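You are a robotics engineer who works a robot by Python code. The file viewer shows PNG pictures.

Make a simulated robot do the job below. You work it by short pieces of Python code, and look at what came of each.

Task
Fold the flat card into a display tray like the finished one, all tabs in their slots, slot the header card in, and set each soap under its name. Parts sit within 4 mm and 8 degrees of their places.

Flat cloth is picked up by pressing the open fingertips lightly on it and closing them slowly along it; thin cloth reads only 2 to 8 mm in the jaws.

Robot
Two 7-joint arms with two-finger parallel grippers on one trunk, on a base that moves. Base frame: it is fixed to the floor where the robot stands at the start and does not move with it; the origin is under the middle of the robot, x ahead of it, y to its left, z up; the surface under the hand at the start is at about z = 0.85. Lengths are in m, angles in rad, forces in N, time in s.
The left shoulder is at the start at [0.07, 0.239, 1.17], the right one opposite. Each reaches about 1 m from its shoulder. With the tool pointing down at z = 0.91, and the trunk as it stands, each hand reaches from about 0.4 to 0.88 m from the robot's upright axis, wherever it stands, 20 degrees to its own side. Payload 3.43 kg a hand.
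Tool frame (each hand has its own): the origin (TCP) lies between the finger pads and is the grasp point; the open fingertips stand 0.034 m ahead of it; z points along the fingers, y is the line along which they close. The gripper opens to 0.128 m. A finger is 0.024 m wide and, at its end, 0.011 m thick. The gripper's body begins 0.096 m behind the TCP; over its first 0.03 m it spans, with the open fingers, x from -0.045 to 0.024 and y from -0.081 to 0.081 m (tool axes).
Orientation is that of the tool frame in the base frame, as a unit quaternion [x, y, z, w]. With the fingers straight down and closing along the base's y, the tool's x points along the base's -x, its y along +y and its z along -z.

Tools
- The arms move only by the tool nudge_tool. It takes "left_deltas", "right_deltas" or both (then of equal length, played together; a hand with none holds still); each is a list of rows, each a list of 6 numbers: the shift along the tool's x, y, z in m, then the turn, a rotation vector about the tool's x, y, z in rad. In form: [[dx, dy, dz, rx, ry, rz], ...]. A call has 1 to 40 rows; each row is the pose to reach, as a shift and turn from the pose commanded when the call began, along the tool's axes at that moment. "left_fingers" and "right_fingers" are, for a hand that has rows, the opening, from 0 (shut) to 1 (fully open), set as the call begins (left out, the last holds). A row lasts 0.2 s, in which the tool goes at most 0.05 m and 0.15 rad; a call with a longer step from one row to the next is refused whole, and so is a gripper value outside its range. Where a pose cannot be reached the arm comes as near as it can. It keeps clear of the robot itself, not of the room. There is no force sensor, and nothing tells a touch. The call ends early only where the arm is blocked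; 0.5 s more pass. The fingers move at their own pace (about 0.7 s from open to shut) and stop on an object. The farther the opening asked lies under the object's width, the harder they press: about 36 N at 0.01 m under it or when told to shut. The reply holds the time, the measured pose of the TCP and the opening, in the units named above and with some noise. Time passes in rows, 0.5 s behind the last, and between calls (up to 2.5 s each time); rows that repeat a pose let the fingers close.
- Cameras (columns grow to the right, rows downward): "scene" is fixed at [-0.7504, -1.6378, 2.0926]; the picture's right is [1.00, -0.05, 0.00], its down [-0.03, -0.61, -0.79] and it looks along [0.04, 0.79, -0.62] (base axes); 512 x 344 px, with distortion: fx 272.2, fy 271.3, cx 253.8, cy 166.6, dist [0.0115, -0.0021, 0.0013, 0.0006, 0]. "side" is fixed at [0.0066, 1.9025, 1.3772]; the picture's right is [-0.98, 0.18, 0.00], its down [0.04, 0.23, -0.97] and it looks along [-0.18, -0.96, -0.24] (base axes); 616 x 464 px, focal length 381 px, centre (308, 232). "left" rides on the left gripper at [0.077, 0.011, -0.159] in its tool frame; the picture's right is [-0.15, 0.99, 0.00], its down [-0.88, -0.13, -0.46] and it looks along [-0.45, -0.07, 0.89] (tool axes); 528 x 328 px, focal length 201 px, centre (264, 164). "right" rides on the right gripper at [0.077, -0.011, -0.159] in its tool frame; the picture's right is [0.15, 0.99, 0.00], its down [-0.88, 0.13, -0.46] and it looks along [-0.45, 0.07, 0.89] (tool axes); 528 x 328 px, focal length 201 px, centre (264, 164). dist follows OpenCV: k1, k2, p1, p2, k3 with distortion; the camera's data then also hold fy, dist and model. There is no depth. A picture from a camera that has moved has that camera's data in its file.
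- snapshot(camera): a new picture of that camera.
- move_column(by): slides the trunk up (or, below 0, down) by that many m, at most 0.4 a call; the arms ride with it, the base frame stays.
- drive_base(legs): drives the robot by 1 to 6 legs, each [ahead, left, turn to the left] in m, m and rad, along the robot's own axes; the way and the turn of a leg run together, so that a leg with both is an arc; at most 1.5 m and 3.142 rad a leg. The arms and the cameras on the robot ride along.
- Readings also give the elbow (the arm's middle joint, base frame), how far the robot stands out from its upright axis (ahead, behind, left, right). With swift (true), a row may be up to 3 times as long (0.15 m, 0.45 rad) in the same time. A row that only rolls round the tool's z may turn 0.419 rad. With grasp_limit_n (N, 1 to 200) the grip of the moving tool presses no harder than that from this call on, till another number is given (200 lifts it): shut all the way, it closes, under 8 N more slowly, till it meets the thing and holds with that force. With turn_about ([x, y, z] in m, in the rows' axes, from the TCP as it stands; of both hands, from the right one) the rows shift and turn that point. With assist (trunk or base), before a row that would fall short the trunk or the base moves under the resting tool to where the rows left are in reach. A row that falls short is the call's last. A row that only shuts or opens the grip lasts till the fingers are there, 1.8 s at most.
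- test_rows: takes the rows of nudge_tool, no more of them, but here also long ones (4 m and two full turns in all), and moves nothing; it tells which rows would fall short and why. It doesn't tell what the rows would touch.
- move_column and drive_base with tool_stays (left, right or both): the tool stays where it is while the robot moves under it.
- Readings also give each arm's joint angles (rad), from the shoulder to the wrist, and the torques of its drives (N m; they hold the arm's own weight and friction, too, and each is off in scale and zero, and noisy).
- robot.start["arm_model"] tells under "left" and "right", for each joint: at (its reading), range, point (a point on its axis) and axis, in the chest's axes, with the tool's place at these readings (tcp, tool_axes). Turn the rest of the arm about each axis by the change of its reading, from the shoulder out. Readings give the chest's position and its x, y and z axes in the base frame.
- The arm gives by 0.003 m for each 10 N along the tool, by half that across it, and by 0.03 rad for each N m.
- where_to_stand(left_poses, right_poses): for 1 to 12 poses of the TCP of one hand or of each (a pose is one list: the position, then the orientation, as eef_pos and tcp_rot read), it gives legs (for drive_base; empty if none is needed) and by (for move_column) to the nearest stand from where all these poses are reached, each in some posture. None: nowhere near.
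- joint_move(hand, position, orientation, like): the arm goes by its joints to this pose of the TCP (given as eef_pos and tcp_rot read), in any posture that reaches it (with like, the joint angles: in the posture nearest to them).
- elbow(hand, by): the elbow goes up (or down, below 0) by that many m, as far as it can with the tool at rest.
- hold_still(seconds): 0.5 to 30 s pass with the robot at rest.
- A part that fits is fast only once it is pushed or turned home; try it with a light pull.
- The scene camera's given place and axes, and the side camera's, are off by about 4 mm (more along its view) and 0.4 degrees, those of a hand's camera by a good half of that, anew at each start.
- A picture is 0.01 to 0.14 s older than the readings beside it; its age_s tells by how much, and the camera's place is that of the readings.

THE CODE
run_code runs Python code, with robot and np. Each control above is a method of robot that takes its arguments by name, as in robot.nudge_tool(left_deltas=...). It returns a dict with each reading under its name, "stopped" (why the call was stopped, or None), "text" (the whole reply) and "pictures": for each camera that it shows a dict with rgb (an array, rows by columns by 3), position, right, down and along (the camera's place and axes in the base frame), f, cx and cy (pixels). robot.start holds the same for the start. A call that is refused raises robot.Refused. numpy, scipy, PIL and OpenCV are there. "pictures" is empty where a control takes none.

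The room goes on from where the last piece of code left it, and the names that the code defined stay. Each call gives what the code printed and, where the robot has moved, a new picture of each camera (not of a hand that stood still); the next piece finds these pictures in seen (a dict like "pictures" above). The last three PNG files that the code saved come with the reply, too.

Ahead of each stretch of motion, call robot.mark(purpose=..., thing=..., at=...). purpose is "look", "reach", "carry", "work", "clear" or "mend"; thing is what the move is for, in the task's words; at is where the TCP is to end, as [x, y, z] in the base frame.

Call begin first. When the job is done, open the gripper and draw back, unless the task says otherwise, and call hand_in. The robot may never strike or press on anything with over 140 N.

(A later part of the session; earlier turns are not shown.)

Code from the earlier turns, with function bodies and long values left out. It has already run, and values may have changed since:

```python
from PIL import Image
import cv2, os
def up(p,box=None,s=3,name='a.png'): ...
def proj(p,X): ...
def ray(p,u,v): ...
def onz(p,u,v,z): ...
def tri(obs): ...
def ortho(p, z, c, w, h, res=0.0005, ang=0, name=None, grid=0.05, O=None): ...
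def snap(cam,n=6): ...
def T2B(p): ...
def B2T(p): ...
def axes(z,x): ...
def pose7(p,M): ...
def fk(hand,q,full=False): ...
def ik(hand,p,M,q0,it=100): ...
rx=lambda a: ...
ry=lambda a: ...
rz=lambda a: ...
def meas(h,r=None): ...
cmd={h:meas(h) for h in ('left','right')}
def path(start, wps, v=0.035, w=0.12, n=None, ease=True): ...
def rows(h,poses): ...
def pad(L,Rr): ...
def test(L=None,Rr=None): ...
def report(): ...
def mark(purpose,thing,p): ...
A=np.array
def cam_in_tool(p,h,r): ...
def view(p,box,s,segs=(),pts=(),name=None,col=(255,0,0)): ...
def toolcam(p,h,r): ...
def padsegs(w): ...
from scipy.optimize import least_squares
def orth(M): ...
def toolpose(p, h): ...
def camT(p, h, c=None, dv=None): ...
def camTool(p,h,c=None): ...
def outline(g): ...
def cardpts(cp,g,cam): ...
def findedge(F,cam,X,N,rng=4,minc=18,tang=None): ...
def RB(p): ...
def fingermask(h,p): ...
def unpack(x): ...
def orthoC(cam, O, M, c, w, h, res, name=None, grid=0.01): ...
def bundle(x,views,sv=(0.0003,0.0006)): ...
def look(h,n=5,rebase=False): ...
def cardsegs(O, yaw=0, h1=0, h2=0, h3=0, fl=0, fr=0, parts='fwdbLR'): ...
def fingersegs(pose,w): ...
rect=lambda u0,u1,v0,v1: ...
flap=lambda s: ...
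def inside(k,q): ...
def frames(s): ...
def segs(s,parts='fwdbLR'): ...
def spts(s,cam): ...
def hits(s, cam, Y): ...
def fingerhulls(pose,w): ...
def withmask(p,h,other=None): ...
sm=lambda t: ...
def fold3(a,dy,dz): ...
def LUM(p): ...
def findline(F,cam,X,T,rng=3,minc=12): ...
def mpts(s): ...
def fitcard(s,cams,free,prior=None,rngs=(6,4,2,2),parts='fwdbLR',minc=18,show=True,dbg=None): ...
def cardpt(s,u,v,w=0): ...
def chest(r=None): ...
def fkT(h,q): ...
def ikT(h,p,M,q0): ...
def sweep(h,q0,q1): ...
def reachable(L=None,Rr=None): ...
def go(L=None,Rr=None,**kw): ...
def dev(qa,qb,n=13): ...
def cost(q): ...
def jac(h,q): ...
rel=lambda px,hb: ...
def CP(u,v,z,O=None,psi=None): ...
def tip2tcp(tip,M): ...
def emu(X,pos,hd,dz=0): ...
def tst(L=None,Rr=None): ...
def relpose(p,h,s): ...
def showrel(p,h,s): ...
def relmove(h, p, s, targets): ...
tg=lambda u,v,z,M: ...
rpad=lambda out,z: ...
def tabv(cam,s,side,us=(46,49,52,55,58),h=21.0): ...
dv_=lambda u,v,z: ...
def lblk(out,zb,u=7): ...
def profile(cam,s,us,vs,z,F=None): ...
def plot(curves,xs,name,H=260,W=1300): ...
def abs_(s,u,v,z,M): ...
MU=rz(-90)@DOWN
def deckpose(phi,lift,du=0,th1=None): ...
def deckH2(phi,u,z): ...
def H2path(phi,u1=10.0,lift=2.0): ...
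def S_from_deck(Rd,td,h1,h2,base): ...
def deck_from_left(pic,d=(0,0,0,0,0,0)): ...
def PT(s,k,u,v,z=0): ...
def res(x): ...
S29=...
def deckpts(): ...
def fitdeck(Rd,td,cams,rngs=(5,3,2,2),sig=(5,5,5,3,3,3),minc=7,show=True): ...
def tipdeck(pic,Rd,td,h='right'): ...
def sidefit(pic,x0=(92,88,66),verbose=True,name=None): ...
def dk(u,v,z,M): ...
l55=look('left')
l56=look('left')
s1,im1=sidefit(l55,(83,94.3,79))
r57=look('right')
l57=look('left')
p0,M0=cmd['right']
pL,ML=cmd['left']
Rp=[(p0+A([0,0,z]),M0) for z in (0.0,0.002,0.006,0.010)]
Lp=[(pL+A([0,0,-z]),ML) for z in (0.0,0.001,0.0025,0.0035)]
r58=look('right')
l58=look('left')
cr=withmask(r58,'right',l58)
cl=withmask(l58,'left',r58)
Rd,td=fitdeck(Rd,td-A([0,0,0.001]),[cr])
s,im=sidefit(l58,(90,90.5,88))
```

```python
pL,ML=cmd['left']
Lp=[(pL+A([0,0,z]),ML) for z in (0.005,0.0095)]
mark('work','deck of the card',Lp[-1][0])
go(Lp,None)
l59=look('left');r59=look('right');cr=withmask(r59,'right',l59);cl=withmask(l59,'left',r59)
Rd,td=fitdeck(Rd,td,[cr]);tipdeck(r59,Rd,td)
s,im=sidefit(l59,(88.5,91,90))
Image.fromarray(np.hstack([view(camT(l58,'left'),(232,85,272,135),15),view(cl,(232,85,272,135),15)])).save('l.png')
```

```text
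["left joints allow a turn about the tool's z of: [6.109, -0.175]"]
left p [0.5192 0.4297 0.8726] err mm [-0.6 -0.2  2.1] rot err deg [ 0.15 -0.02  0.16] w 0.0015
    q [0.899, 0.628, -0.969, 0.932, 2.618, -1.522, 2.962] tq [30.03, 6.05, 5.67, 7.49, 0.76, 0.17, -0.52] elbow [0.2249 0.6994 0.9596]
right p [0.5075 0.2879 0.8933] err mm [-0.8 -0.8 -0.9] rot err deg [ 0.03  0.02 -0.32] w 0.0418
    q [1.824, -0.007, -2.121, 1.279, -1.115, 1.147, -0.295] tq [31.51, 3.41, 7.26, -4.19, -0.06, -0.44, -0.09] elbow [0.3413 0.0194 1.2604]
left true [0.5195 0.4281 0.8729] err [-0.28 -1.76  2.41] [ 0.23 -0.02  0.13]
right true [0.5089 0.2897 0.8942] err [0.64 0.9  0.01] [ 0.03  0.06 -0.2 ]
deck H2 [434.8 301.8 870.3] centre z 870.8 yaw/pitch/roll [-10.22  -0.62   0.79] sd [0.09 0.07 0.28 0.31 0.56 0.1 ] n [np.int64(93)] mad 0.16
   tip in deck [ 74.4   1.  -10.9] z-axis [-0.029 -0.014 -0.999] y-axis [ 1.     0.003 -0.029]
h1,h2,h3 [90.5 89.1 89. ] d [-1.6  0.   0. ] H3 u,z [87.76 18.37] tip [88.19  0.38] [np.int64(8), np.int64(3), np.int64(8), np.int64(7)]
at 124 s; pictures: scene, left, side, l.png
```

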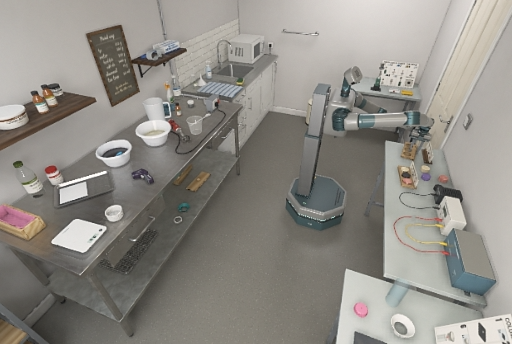

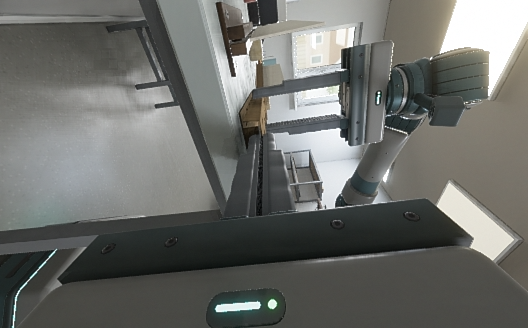

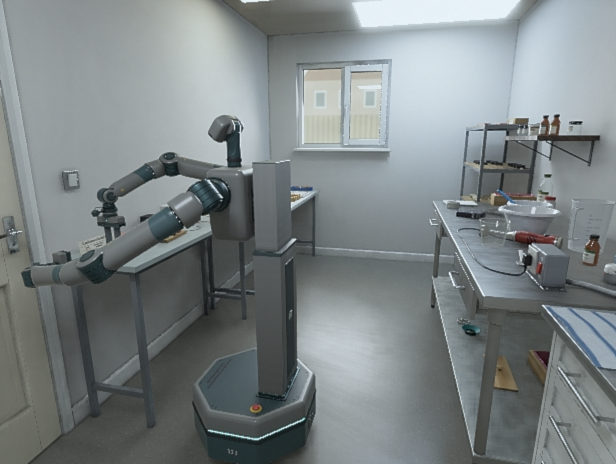

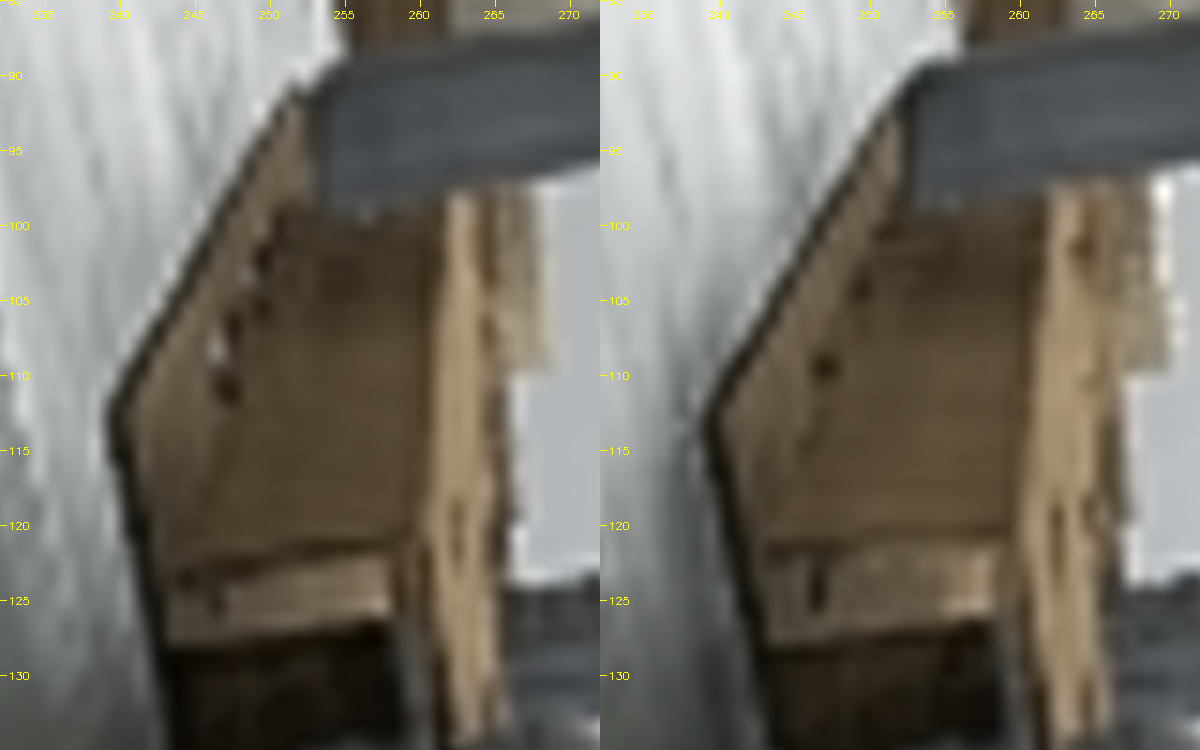

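```python
pL,ML=cmd['left'];p0,M0=cmd['right']
Lp=[(pL+A([0,0,-z]),ML) for z in (0.003,0.007,0.0105,0.011)]
Rp=[(p0+A([0,0,z]),M0) for z in (0.004,0.012,0.019,0.022)]
mark('work','deck of the card',Lp[-1][0])
go(Lp,Rp)
l60=look('left');r60=look('right');cr=withmask(r60,'right',l60);cl=withmask(l60,'left',r60)
Rd,td=fitdeck(Rd,td-A([0,0,0.002]),[cr]);tipdeck(r60,Rd,td)
s,im=sidefit(l60,(90,90.5,89))
Image.fromarray(np.hstack([view(camT(l59,'left'),(232,85,272,135),15),view(cl,(232,85,272,135),15)])).save('l.png')
view(cr,(170,0,330,220),5,name='r.png')
```

```text
["left joints allow a turn about the tool's z of: [6.109, -0.175]", "right joints allow a turn about the tool's z of: [3.491, -2.618]"]
left p [0.5205 0.4317 0.8662] err mm [0.6 1.8 6.7] rot err deg [-0.81 -0.23  0.24] w 0.0016
    q [0.904, 0.614, -0.997, 0.887, 2.648, -1.543, 2.922] tq [20.75, 4.79, -0.08, 3.43, -1.3, 0.1, -0.63] elbow [0.2276 0.6936 0.9579]
right p [0.5084 0.2886 0.9162] err mm [ 0.1 -0.2  0. ] rot err deg [ 0.03  0.02 -0.32] w 0.0418
    q [1.85, -0.002, -2.101, 1.276, -1.1, 1.178, -0.304] tq [31.35, 3.73, 7.55, -4.66, 0.06, -0.32, -0.11] elbow [0.3379 0.0191 1.2737]
left true [0.5211 0.4314 0.8677] err [1.3  1.47 8.24] [-0.73 -0.19  0.24]
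right true [0.5081 0.289  0.9169] err [-0.25  0.29  0.67] [-0.1   0.04 -0.26]
deck H2 [434.  302.4 871.6] centre z 872.6 yaw/pitch/roll [-10.17  -1.28  -3.11] sd [0.08 0.09 0.28 0.3  0.65 0.08] n [np.int64(98)] mad 0.17
   tip in deck [74.9 -0.6  9.6] z-axis [-0.04   0.052 -0.998] y-axis [ 0.999  0.004 -0.04 ]
h1,h2,h3 [90.3 91.  86. ] d [-1.4 -0.   0.1] H3 u,z [87.66 15.88] tip [88.53 -2.09] [np.int64(8), np.int64(2), np.int64(8), np.int64(7)]
at 125 s; pictures: scene, right, left, side, l.png, r.png
```

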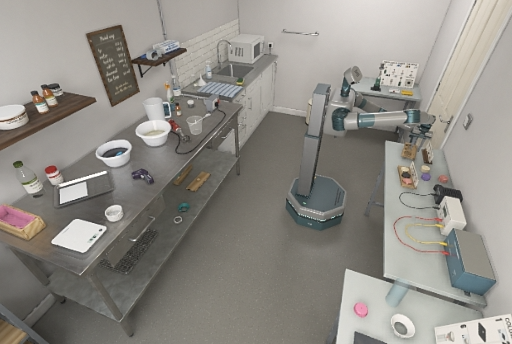

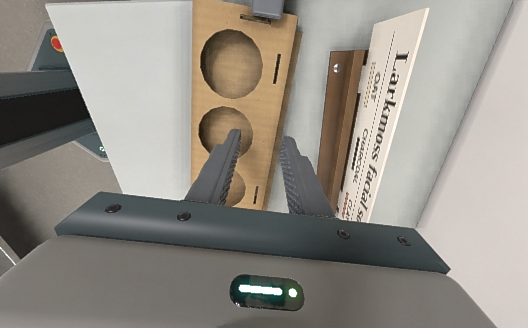

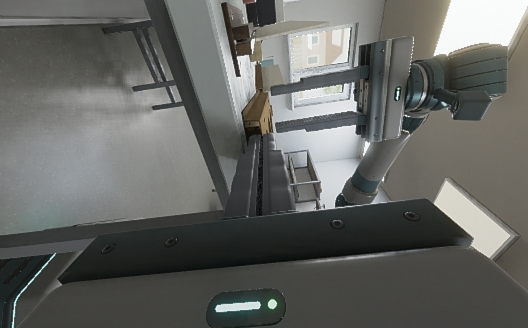

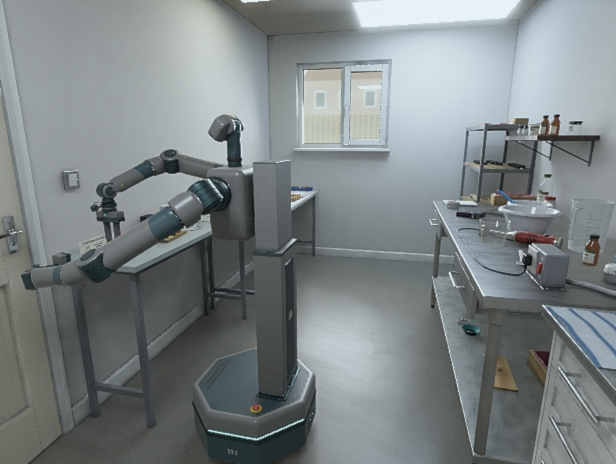

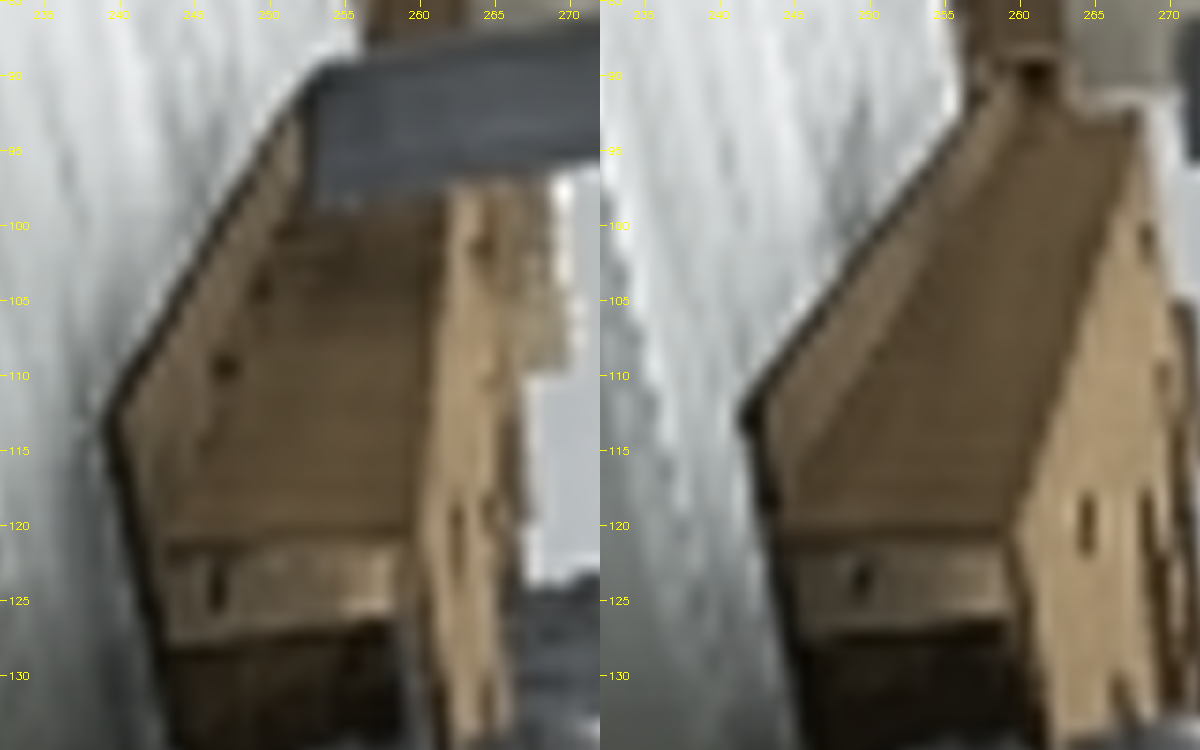

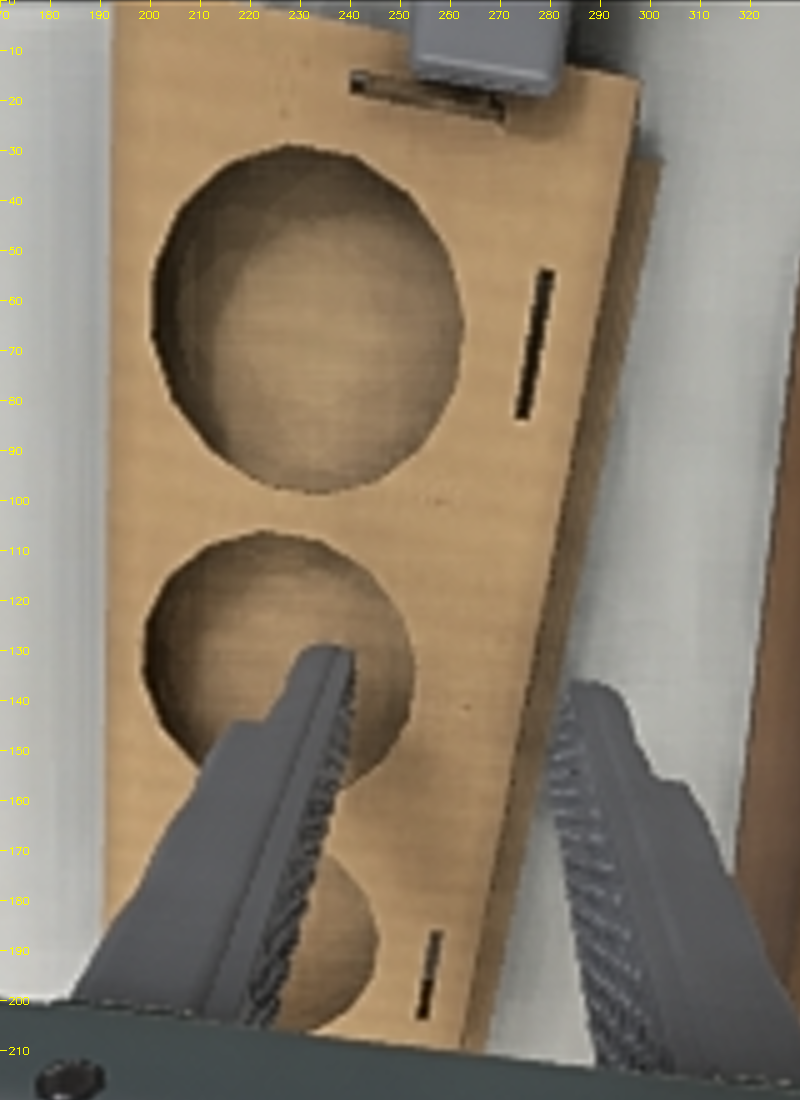

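```python
pL,ML=cmd['left']
Lp=[(pL+A([0,0,z]),ML) for z in (0.003,0.0063)]
Ru=rz(-10.1)
Rp=[dk(76,0,z,MU) for z in (31,28,23,17,13,11)]
mark('work','deck of the card',Rp[-1][0])
go(Lp,Rp,rf=0.01)
l61=look('left');r61=look('right');cr=withmask(r61,'right',l61);cl=withmask(l61,'left',r61)
Rd,td=fitdeck(rz(-10.1)@ry(180),A([0.434,0.302,0.868]),[cr]);tipdeck(r61,Rd,td)
s,im=sidefit(l61,(90,91,86))
Image.fromarray(np.hstack([view(camT(l60,'left'),(232,85,272,135),15),view(cl,(232,85,272,135),15)])).save('l.png')
```

```text
["left joints allow a turn about the tool's z of: [6.109, -0.175]", "right joints allow a turn about the tool's z of: [3.491, -2.793]"]
left p [0.5186 0.43   0.8668] err mm [-1.2  0.1  1. ] rot err deg [ 0.09 -0.2   0.34] w 0.0016
    q [0.906, 0.621, -0.998, 0.902, 2.639, -1.529, 2.934] tq [27.8, 5.47, 4.52, 6.58, 0.47, -0.27, -0.6] elbow [0.2302 0.6953 0.9609]
right p [0.5095 0.2878 0.9028] err mm [ 0.2 -0.4  7.1] rot err deg [0.05 0.25 0.34] w 0.008
    q [1.831, -0.007, -2.114, 1.278, -1.127, 1.152, -0.293] tq [22.85, 3.31, 2.78, -3.04, -0.61, -0.87, -0.19] elbow [0.34   0.0195 1.2617]
left true [0.5202 0.4292 0.8679] err [ 0.41 -0.72  2.12] [ 0.08 -0.23  0.39]
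right true [0.5091 0.2892 0.9036] err [-0.26  1.02  7.94] [ 0.19 -0.01  0.23]
deck H2 [435.2 300.  867.7] centre z 868.4 yaw/pitch/roll [-9.01 -0.87 -0.16] sd [0.08 0.08 0.35 0.22 0.75 0.08] n [np.int64(98)] mad 0.13
   tip in deck [74.7  1.   0.8] z-axis [-0.016  0.006 -1.   ] y-axis [ 1.    -0.015 -0.016]
h1,h2,h3 [88.  92.9 84.7] d [-0.6 -0.   0. ] H3 u,z [86.96 16.44] tip [88.33 -1.5 ] [np.int64(8), np.int64(2), np.int64(8), np.int64(7)]
at 127 s; pictures: scene, right, side, l.png
```

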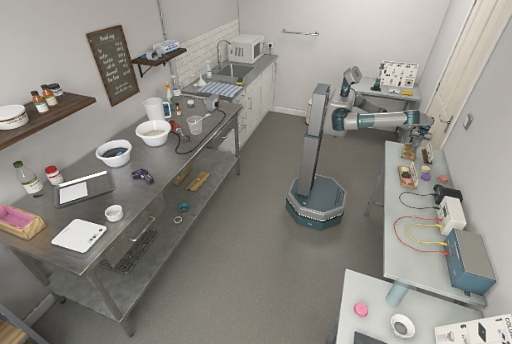

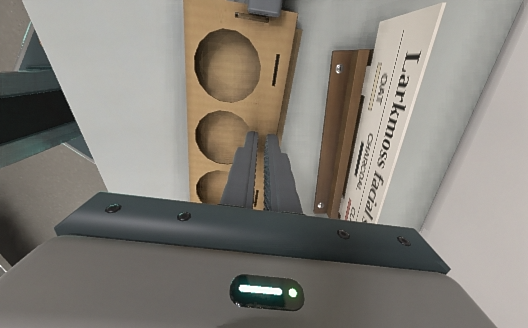

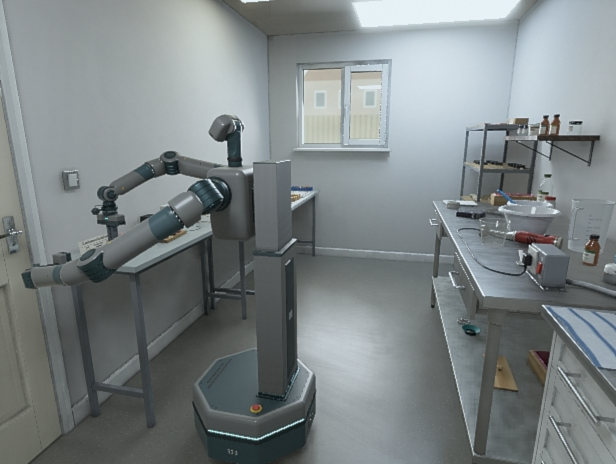

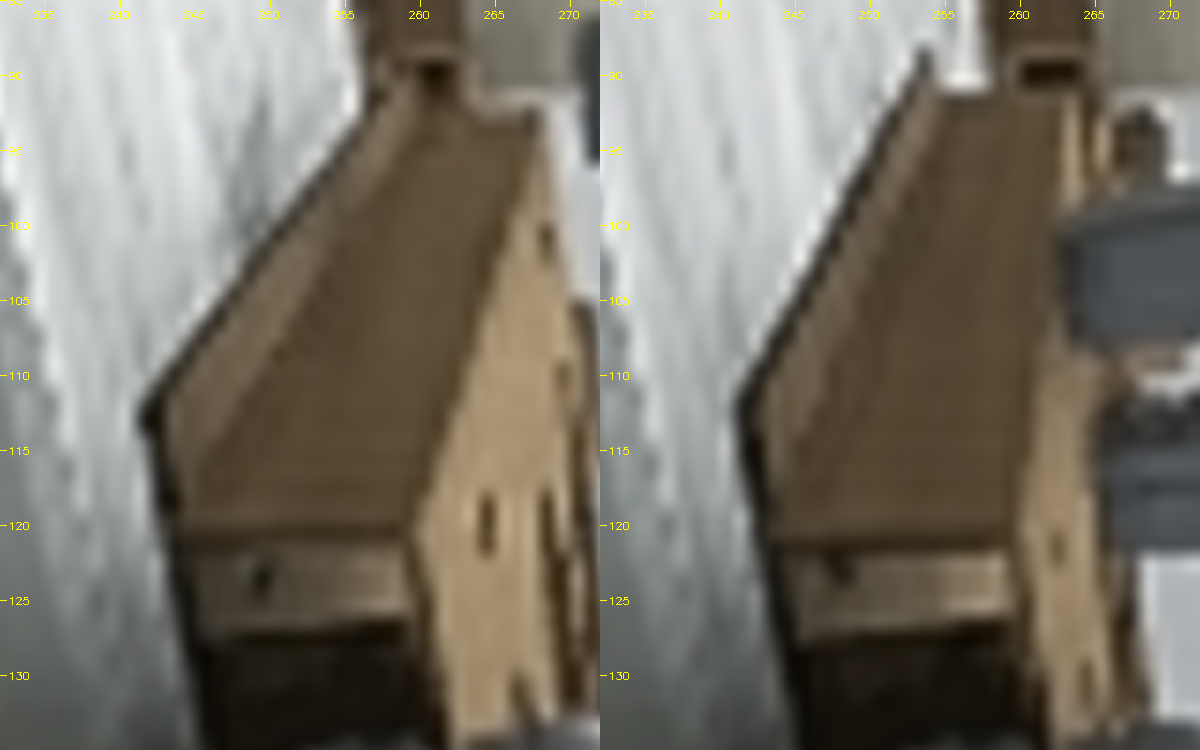

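```python
pL,ML=cmd['left'];Ru=rz(-9.1);Od=A([0.4350,0.3003,0.8507])
dv2=lambda u,v,z:Ru@A([u,v,z])*1e-3
Lp=[(pL+dv2(0,v,0),ML) for v in (0,1,8,22)]+path((pL+dv2(0,22,0),ML),[(pL+dv2(-40,62,26),ML@rz(-4))],n=3)
print(tst(Lp))
mark('clear','deck of the card',Lp[-1][0])
go(Lp,None,lf=0.05)
l62=look('left');r62=look('right');cr=withmask(r62,'right',l62);cl=camT(l62,'left')
Rd,td=fitdeck(Rd,td,[cr]);tipdeck(r62,Rd,td)
ST=S_from_deck(Rd,td,88,92.9,dict(S29,h3=85))
view(cl,(150,20,350,200),6,segs(ST,'dfLb'),name='l.png')
view(cr,(170,0,460,230),4,name='r.png')
```

```text
ok
["left joints allow a turn about the tool's z of: [6.283, 0.0]"]
left p [0.4886 0.4974 0.8944] err mm [-1.6 -0.1  2.6] rot err deg [ 0.42 -0.02  0.34] w 0.0072
    q [0.894, 0.778, -1.009, 1.012, 2.707, -1.566, 3.019] tq [28.2, 7.65, 6.4, 5.9, 0.7, -0.09, -0.65] elbow [0.1935 0.7504 0.979 ]
right p [0.5098 0.2877 0.9027] err mm [ 0.5 -0.5  7. ] rot err deg [0.05 0.25 0.34] w 0.0
    q [1.831, -0.007, -2.114, 1.278, -1.127, 1.154, -0.293] tq [23.07, 2.66, 3.12, -2.58, -0.44, -1.01, -0.19] elbow [0.3425 0.0194 1.2654]
left true [0.4898 0.4976 0.8954] err [-0.35  0.16  3.62] [ 0.4  -0.1   0.31]
right true [0.5093 0.2892 0.9022] err [0.02 0.99 6.46] [0.04 0.22 0.22]
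deck H2 [435.8 299.7 866.3] centre z 867.1 yaw/pitch/roll [-8.71 -1.   -0.13] sd [0.08 0.08 0.31 0.22 0.63 0.08] n [np.int64(102)] mad 0.12
   tip in deck [74.2  0.8  0.6] z-axis [-0.021  0.002 -1.   ] y-axis [ 1.    -0.02  -0.021]
at 130 s; pictures: scene, right, left, side, l.png, r.png
```

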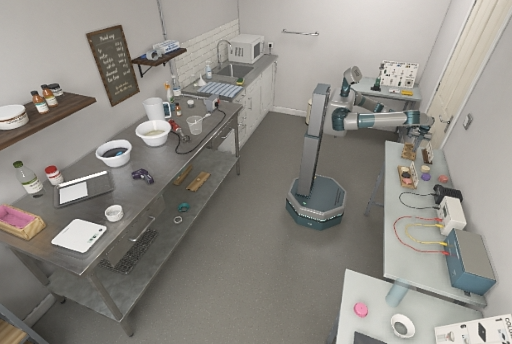

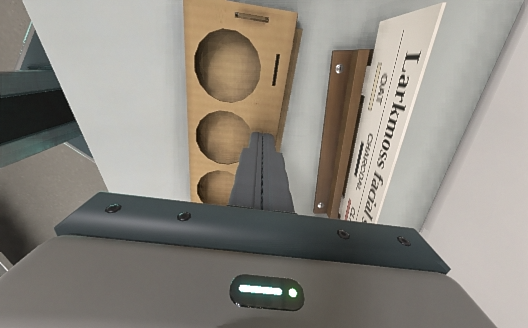

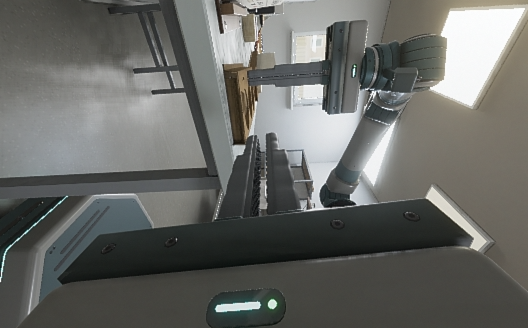

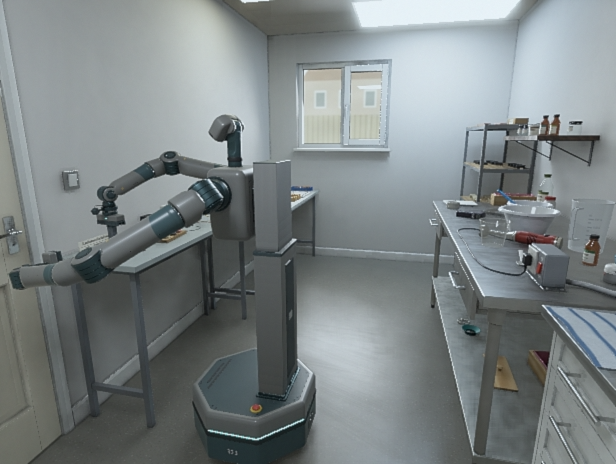

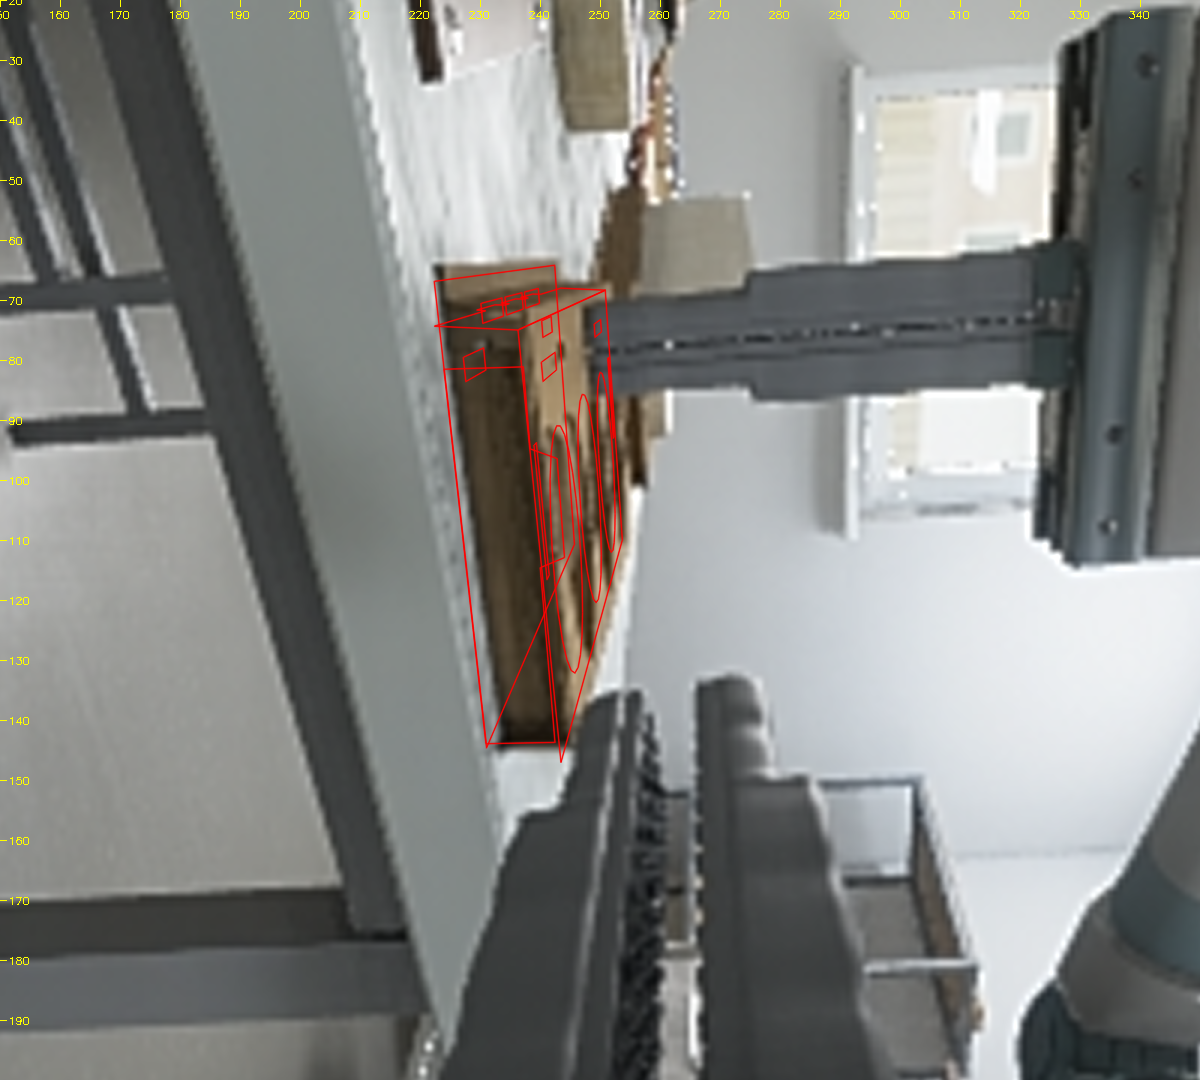

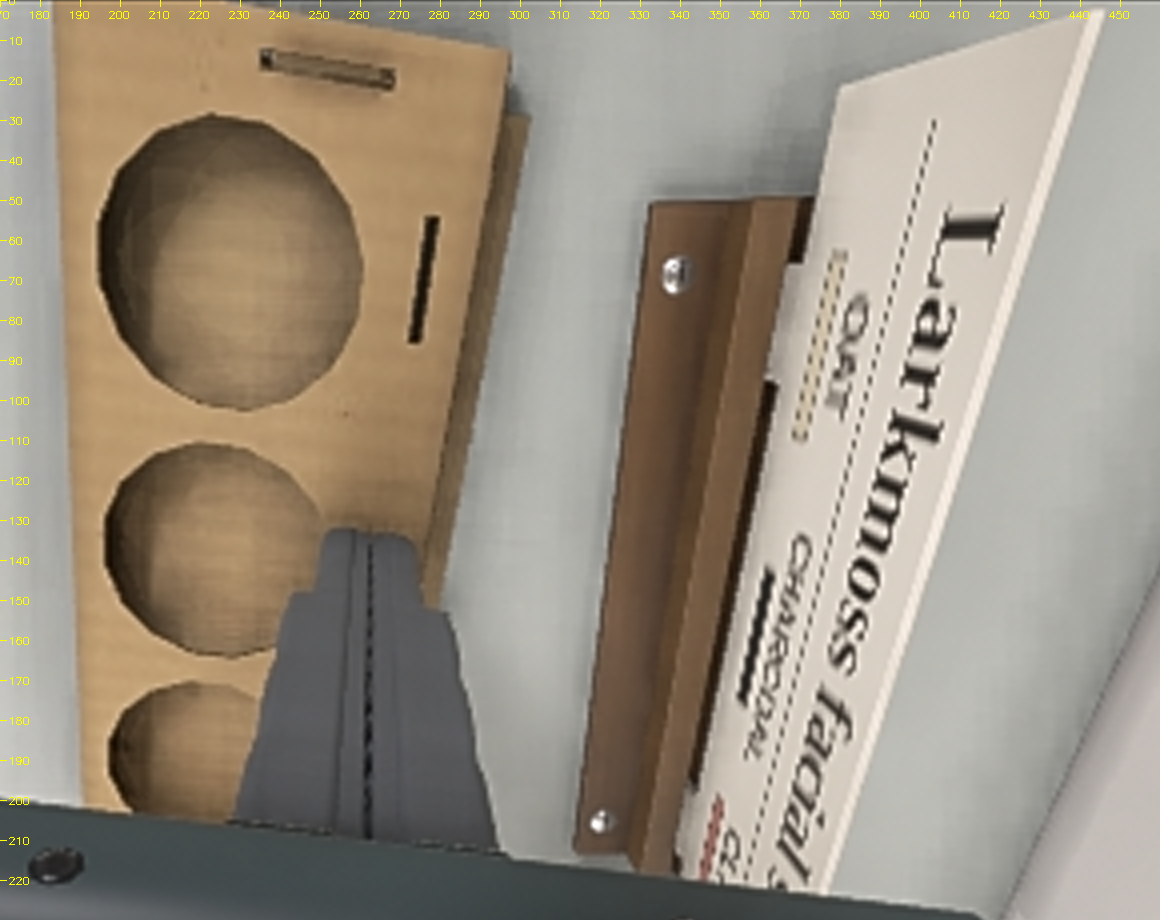

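```python
C={k:camT(globals()[k],'right' if k[0]=='r' else 'left') for k in ['r37','r38','r40','r41','r43','r44','r46','r47','r52','r60','r62','l40','l41','l42']}
crops=[('r43',(345,30,395,60)),('r43',(320,175,370,210)),('r62',(360,0,450,100)),('r60',(355,0,445,100)),('r41',(385,105,480,185)),('r37',(400,50,480,145)),('r38',(400,105,490,195)),('l41',(85,100,185,210))]
ims=[]
for k,b in crops:
    sc=min(440/(b[2]-b[0]),440/(b[3]-b[1]));im=view(C[k],b,sc);o=np.full((450,450,3),255,np.uint8);o[:im.shape[0],:im.shape[1]]=im;cv2.putText(o,k,(200,440),0,0.6,(255,0,0),2);ims.append(o)
Image.fromarray(np.vstack([np.hstack(ims[:4]),np.hstack(ims[4:])])).save('h.png')
```

```text
at 130 s; pictures: h.png
```

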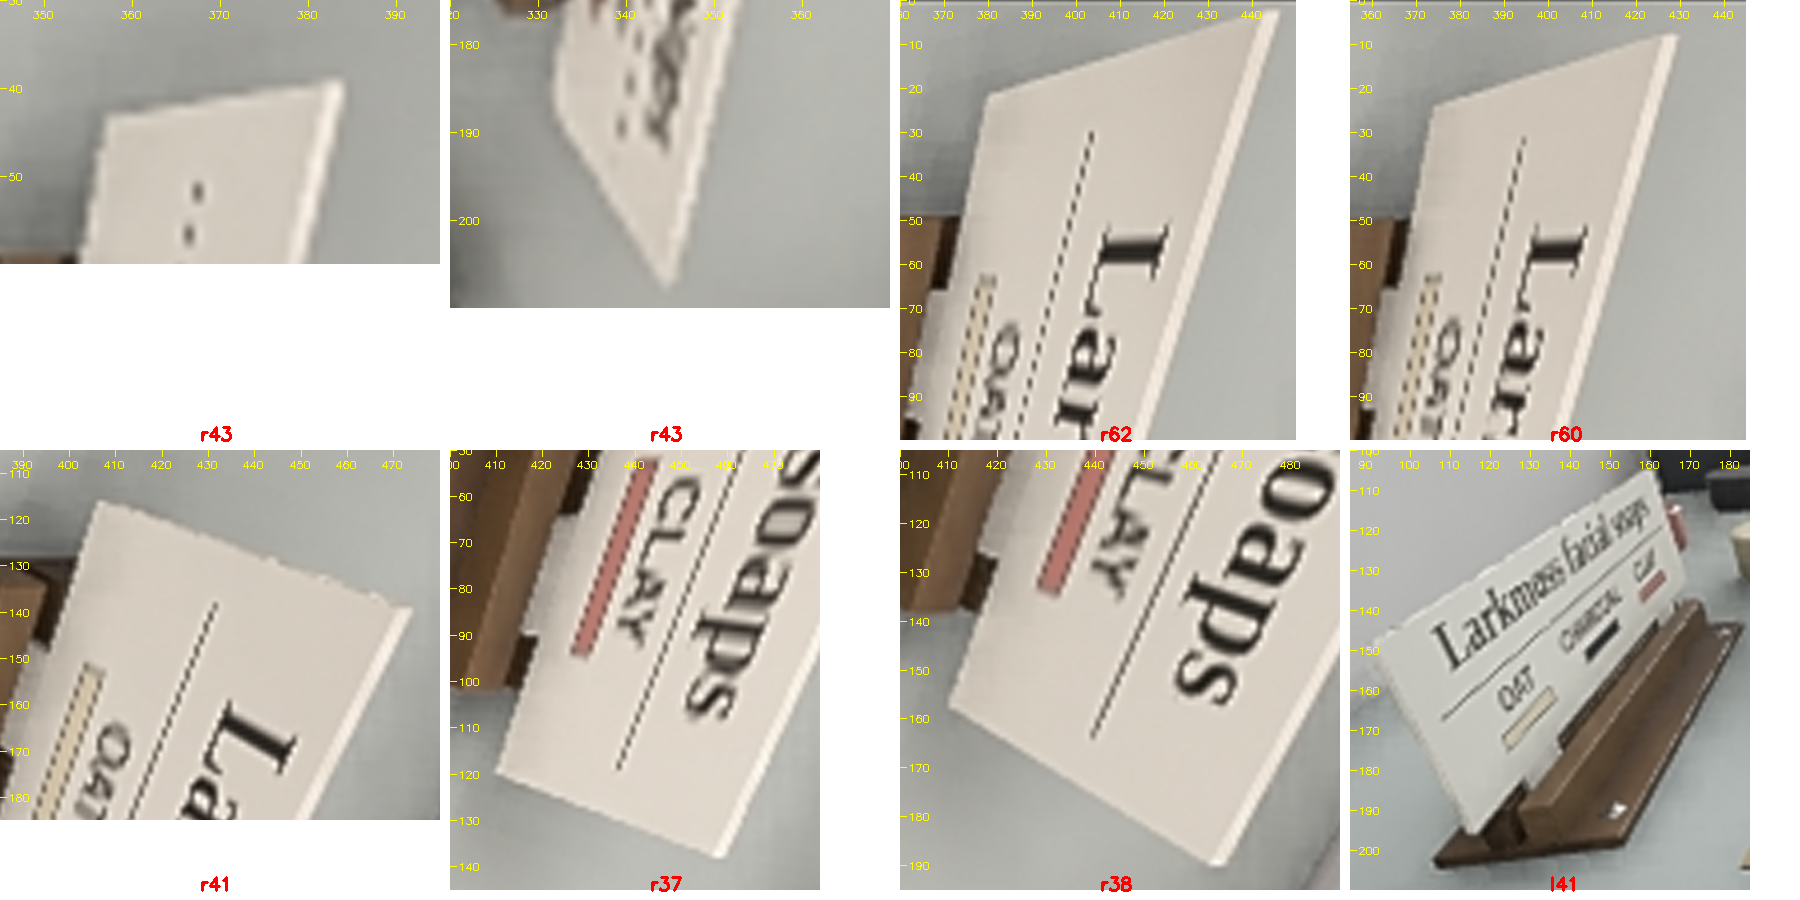

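```python
HO=[('r43','BL',357.2,43.2),('r43','TL',384.2,39.2),('r43','BR',331.6,187),('r43','TR',345.8,207.3),
('r62','BL',380,21.3),('r62','TL',446.5,2),('r62','Lo',370.6,65.7),('r62','Li',364.3,95.3),
('r60','BL',374,24.3),('r60','TL',429.7,7.7),('r60','Lo',366,65.7),
('r41','BL',406.3,115.7),('r41','TL',474.3,138.7),('r41','Lo',395.8,148.5),
('r37','BR',410,120),('r37','TR',459.3,138.3),('r37','Ro',418.8,90.3),('r37','Ri',427.3,63.5),
('r38','BR',409.8,157.7),('r38','TR',466.3,190.3),('r38','Ro',420,127.7),
('l41','BL',115,196),('l41','TL',90,148.5),('l41','TR',160.5,104.5)]
ks=sorted(set(o[0] for o in HO))
def hp(x,n,t=1.6):
    W,Hh,to,ti=x[6:10]
    q={'BL':(-t/2,W/2,0),'BR':(-t/2,-W/2,0),'TL':(t/2,W/2,Hh),'TR':(t/2,-W/2,Hh),'Lo':(-t/2,to,0),'Li':(-t/2,ti,0),'Ro':(-t/2,-to,0),'Ri':(-t/2,-ti,0)}[n]
    return (x[:3]+rz(x[3])@ry(x[4])@rx(x[5])@A(q))*1e-3
def res(x):
    out=[]
    for k,n,a,b in HO:
        i=ks.index(k);out.append((proj(C[k],hp(x,n)-x[10+3*i:13+3*i]*1e-3)-A([a,b]))/(0.4 if k[0]=='r' else 1.2))
    return np.r_[np.concatenate(out),x[10:]/0.9]
r=least_squares(res,np.r_[600,280,875,0,0,0,226,60,82,58,np.zeros(3*len(ks))]);HX=r.x
sd=np.sqrt(np.diag(np.linalg.inv(r.jac.T@r.jac)))
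print(np.round(HX[:10],2),np.round(sd[:10],2));print(np.round(r.fun[:2*len(HO)],1));print(ks,np.round(HX[10:].reshape(-1,3),1))
```

```text
[603.71 277.58 873.61   0.1    3.14   0.07 225.31  58.22  81.87  57.62] [0.74 0.47 1.13 0.16 0.38 0.15 0.87 0.57 0.37 0.42]
[-0.1  0.3  0.4  0.1 -0.4 -0.6 -0.7  0.3 -0.9  0.3 -0.4 -0.9  0.5  0.1  1.2  1.3 -0.6  0.   0.2  0.1  0.2 -0.3 -0.4 -0.3  0.5  0.1 -0.3  0.1 -1.4 -0.2 -0.4
 -0.9  0.9  0.1  1.2  1.4 -0.2 -0.7 -0.3  0.   0.7  0.3  1.6  0.2 -0.6  0.2 -1.4  0.1]
['l41', 'r37', 'r38', 'r41', 'r43', 'r60', 'r62'] [[-0.   0.1 -0.3]
 [ 0.7 -0.8 -0.2]
 [ 0.3  0.6 -0.3]
 [-0.1  0.1  0.5]
 [-0.8 -0.5 -0.3]
 [-0.1  0.5  0.1]
 [ 0.  -0.   0.6]]
at 130 s; pictures: none, as the robot has not moved
```

```python
MH=ry(2.2)@MU
def tipT(x,y,z,M): return (A([x,y,z])*1e-3-M[:,2]*0.034,M)
p0,M0=cmd['right']
W=[(p0+A([0,0,0.02]),M0),tipT(545,284,940,rz(-5)@MU),tipT(585,279,952,rz(-1)@ry(1)@MU),tipT(606,277.6,945,MH),tipT(605.1,277.6,907,MH)]
P=path(cmd['right'],W,v=0.025)
print(len(P),tst(None,P));print(np.round([(p+M[:,2]*0.034)*1e3 for p,M in P]))
```

```text
10 ok
[[509. 288. 875.]
 [515. 288. 891.]
 [526. 286. 908.]
 [537. 285. 927.]
 [552. 283. 942.]
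 [574. 280. 949.]
 [594. 278. 949.]
 [606. 278. 938.]
 [605. 278. 921.]
 [605. 278. 907.]]
at 130 s; pictures: scene, side
```

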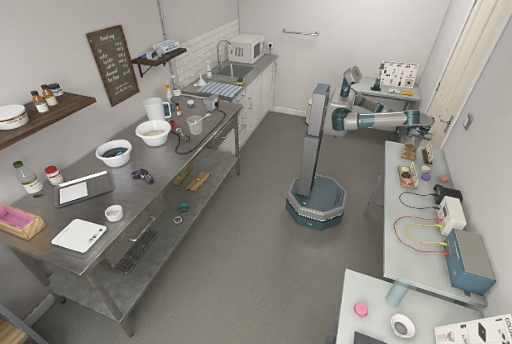

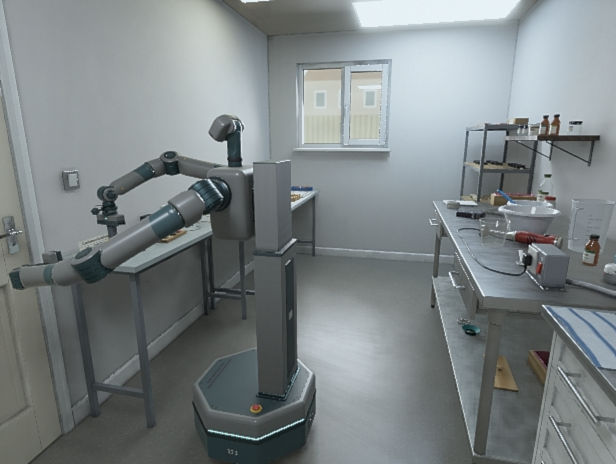

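```python
mark('reach','header card',P[-1][0])
go(None,P[:4],quiet=True)
r63=look('right');l63=look('left');cr=withmask(r63,'right',l63);cl=camT(l63,'left')
Rd,td=fitdeck(Rd,td,[cr]);tipdeck(r63,Rd,td)
Image.fromarray(np.hstack([view(camT(l62,'left'),(210,50,270,150),10),view(cl,(210,50,270,150),10)])).save('l.png')
view(cr,(150,0,400,230),4,name='r.png')
```

```text
["right joints allow a turn about the tool's z of: [3.665, -2.618]"]
right true [0.5355 0.2846 0.9614] err [-1.5  -0.33  0.47] [ 0.16  0.17 -0.14]
left true [0.4904 0.4975 0.895 ] err [0.24 0.08 3.27] [ 0.41 -0.06  0.31]
deck H2 [435.9 299.5 866.2] centre z 867.1 yaw/pitch/roll [-8.76 -1.2   0.19] sd [0.1  0.08 0.36 0.22 0.55 0.09] n [np.int64(144)] mad 0.17
   tip in deck [101.8   0.7  59. ] z-axis [-0.024 -0.001 -1.   ] y-axis [ 0.999  0.043 -0.024]
at 131 s; pictures: scene, right, side, l.png, r.png
```

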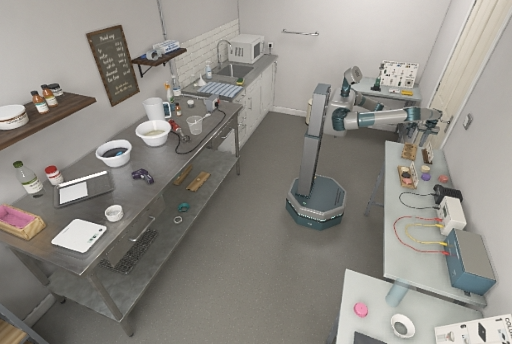

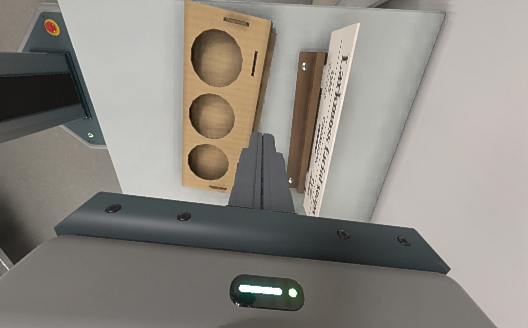

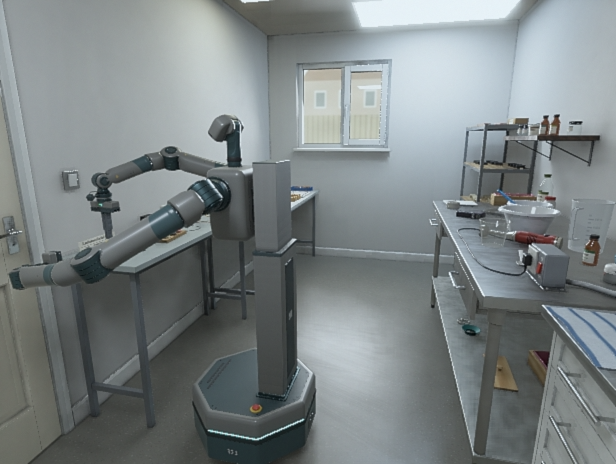

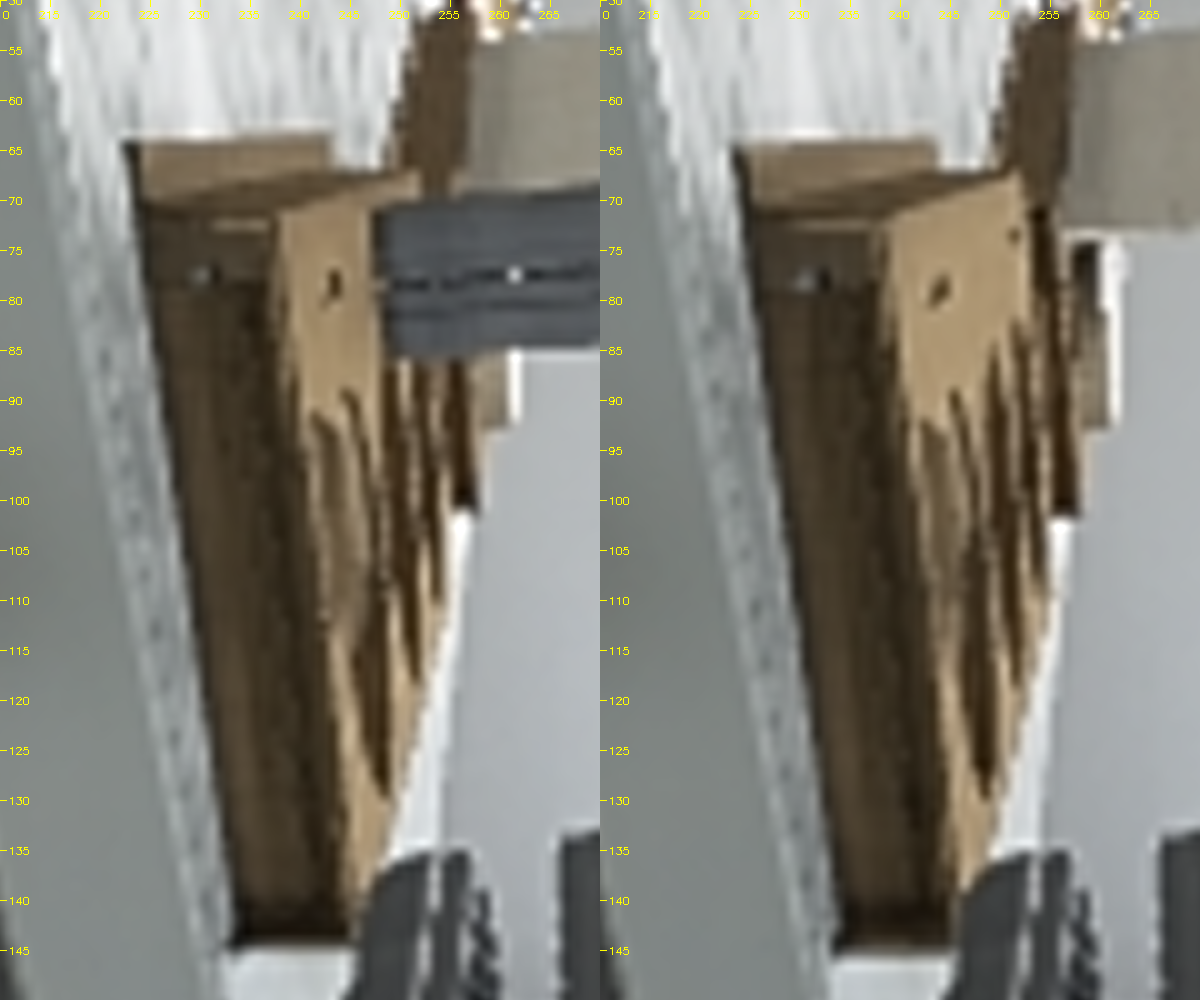

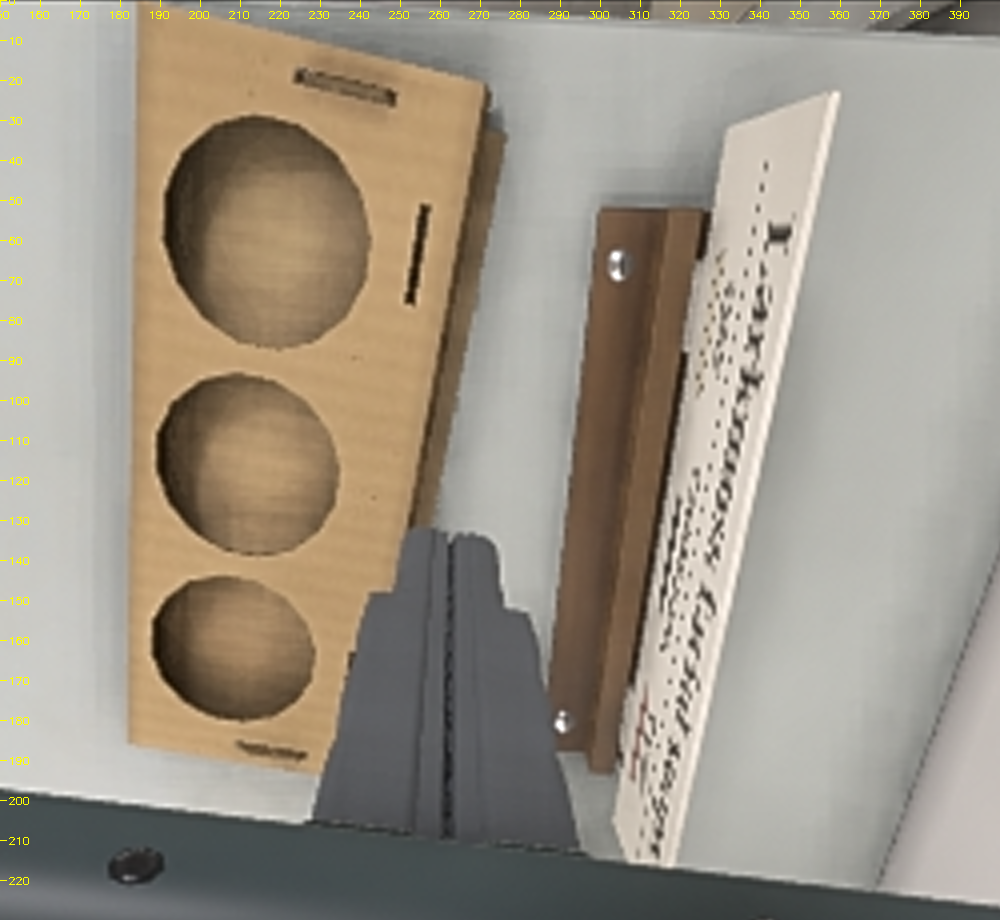

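```python
go(None,P[4:],rf=0.2,quiet=True)
r64=look('right');cr=camT(r64,'right')
def hsegs(x,t=2.2,tl=17.5):
    W,Hh,to,ti=x[6:10];out=[]
    o=[(W/2,0),(W/2,Hh),(-W/2,Hh),(-W/2,0),(-to,0),(-to,-tl),(-ti,-tl),(-ti,0),(ti,0),(ti,-tl),(to,-tl),(to,0),(W/2,0)]
    for a in (-t/2,t/2): out.append(A([(x[:3]+rz(x[3])@ry(x[4])@rx(x[5])@A([a,b,c]))*1e-3 for b,c in o]))
    return out
view(cr,(215,0,335,160),7,hsegs(HX),name='r.png')
view(cr,(215,0,335,160),7,name='r2.png')
```

```text
["right joints allow a turn about the tool's z of: [4.014, -2.094]"]
right true [0.6042 0.2797 0.9427] err [-2.19  2.11  1.77] [ 0.1   0.09 -0.01]
at 134 s; pictures: scene, right, side, r.png, r2.png
```

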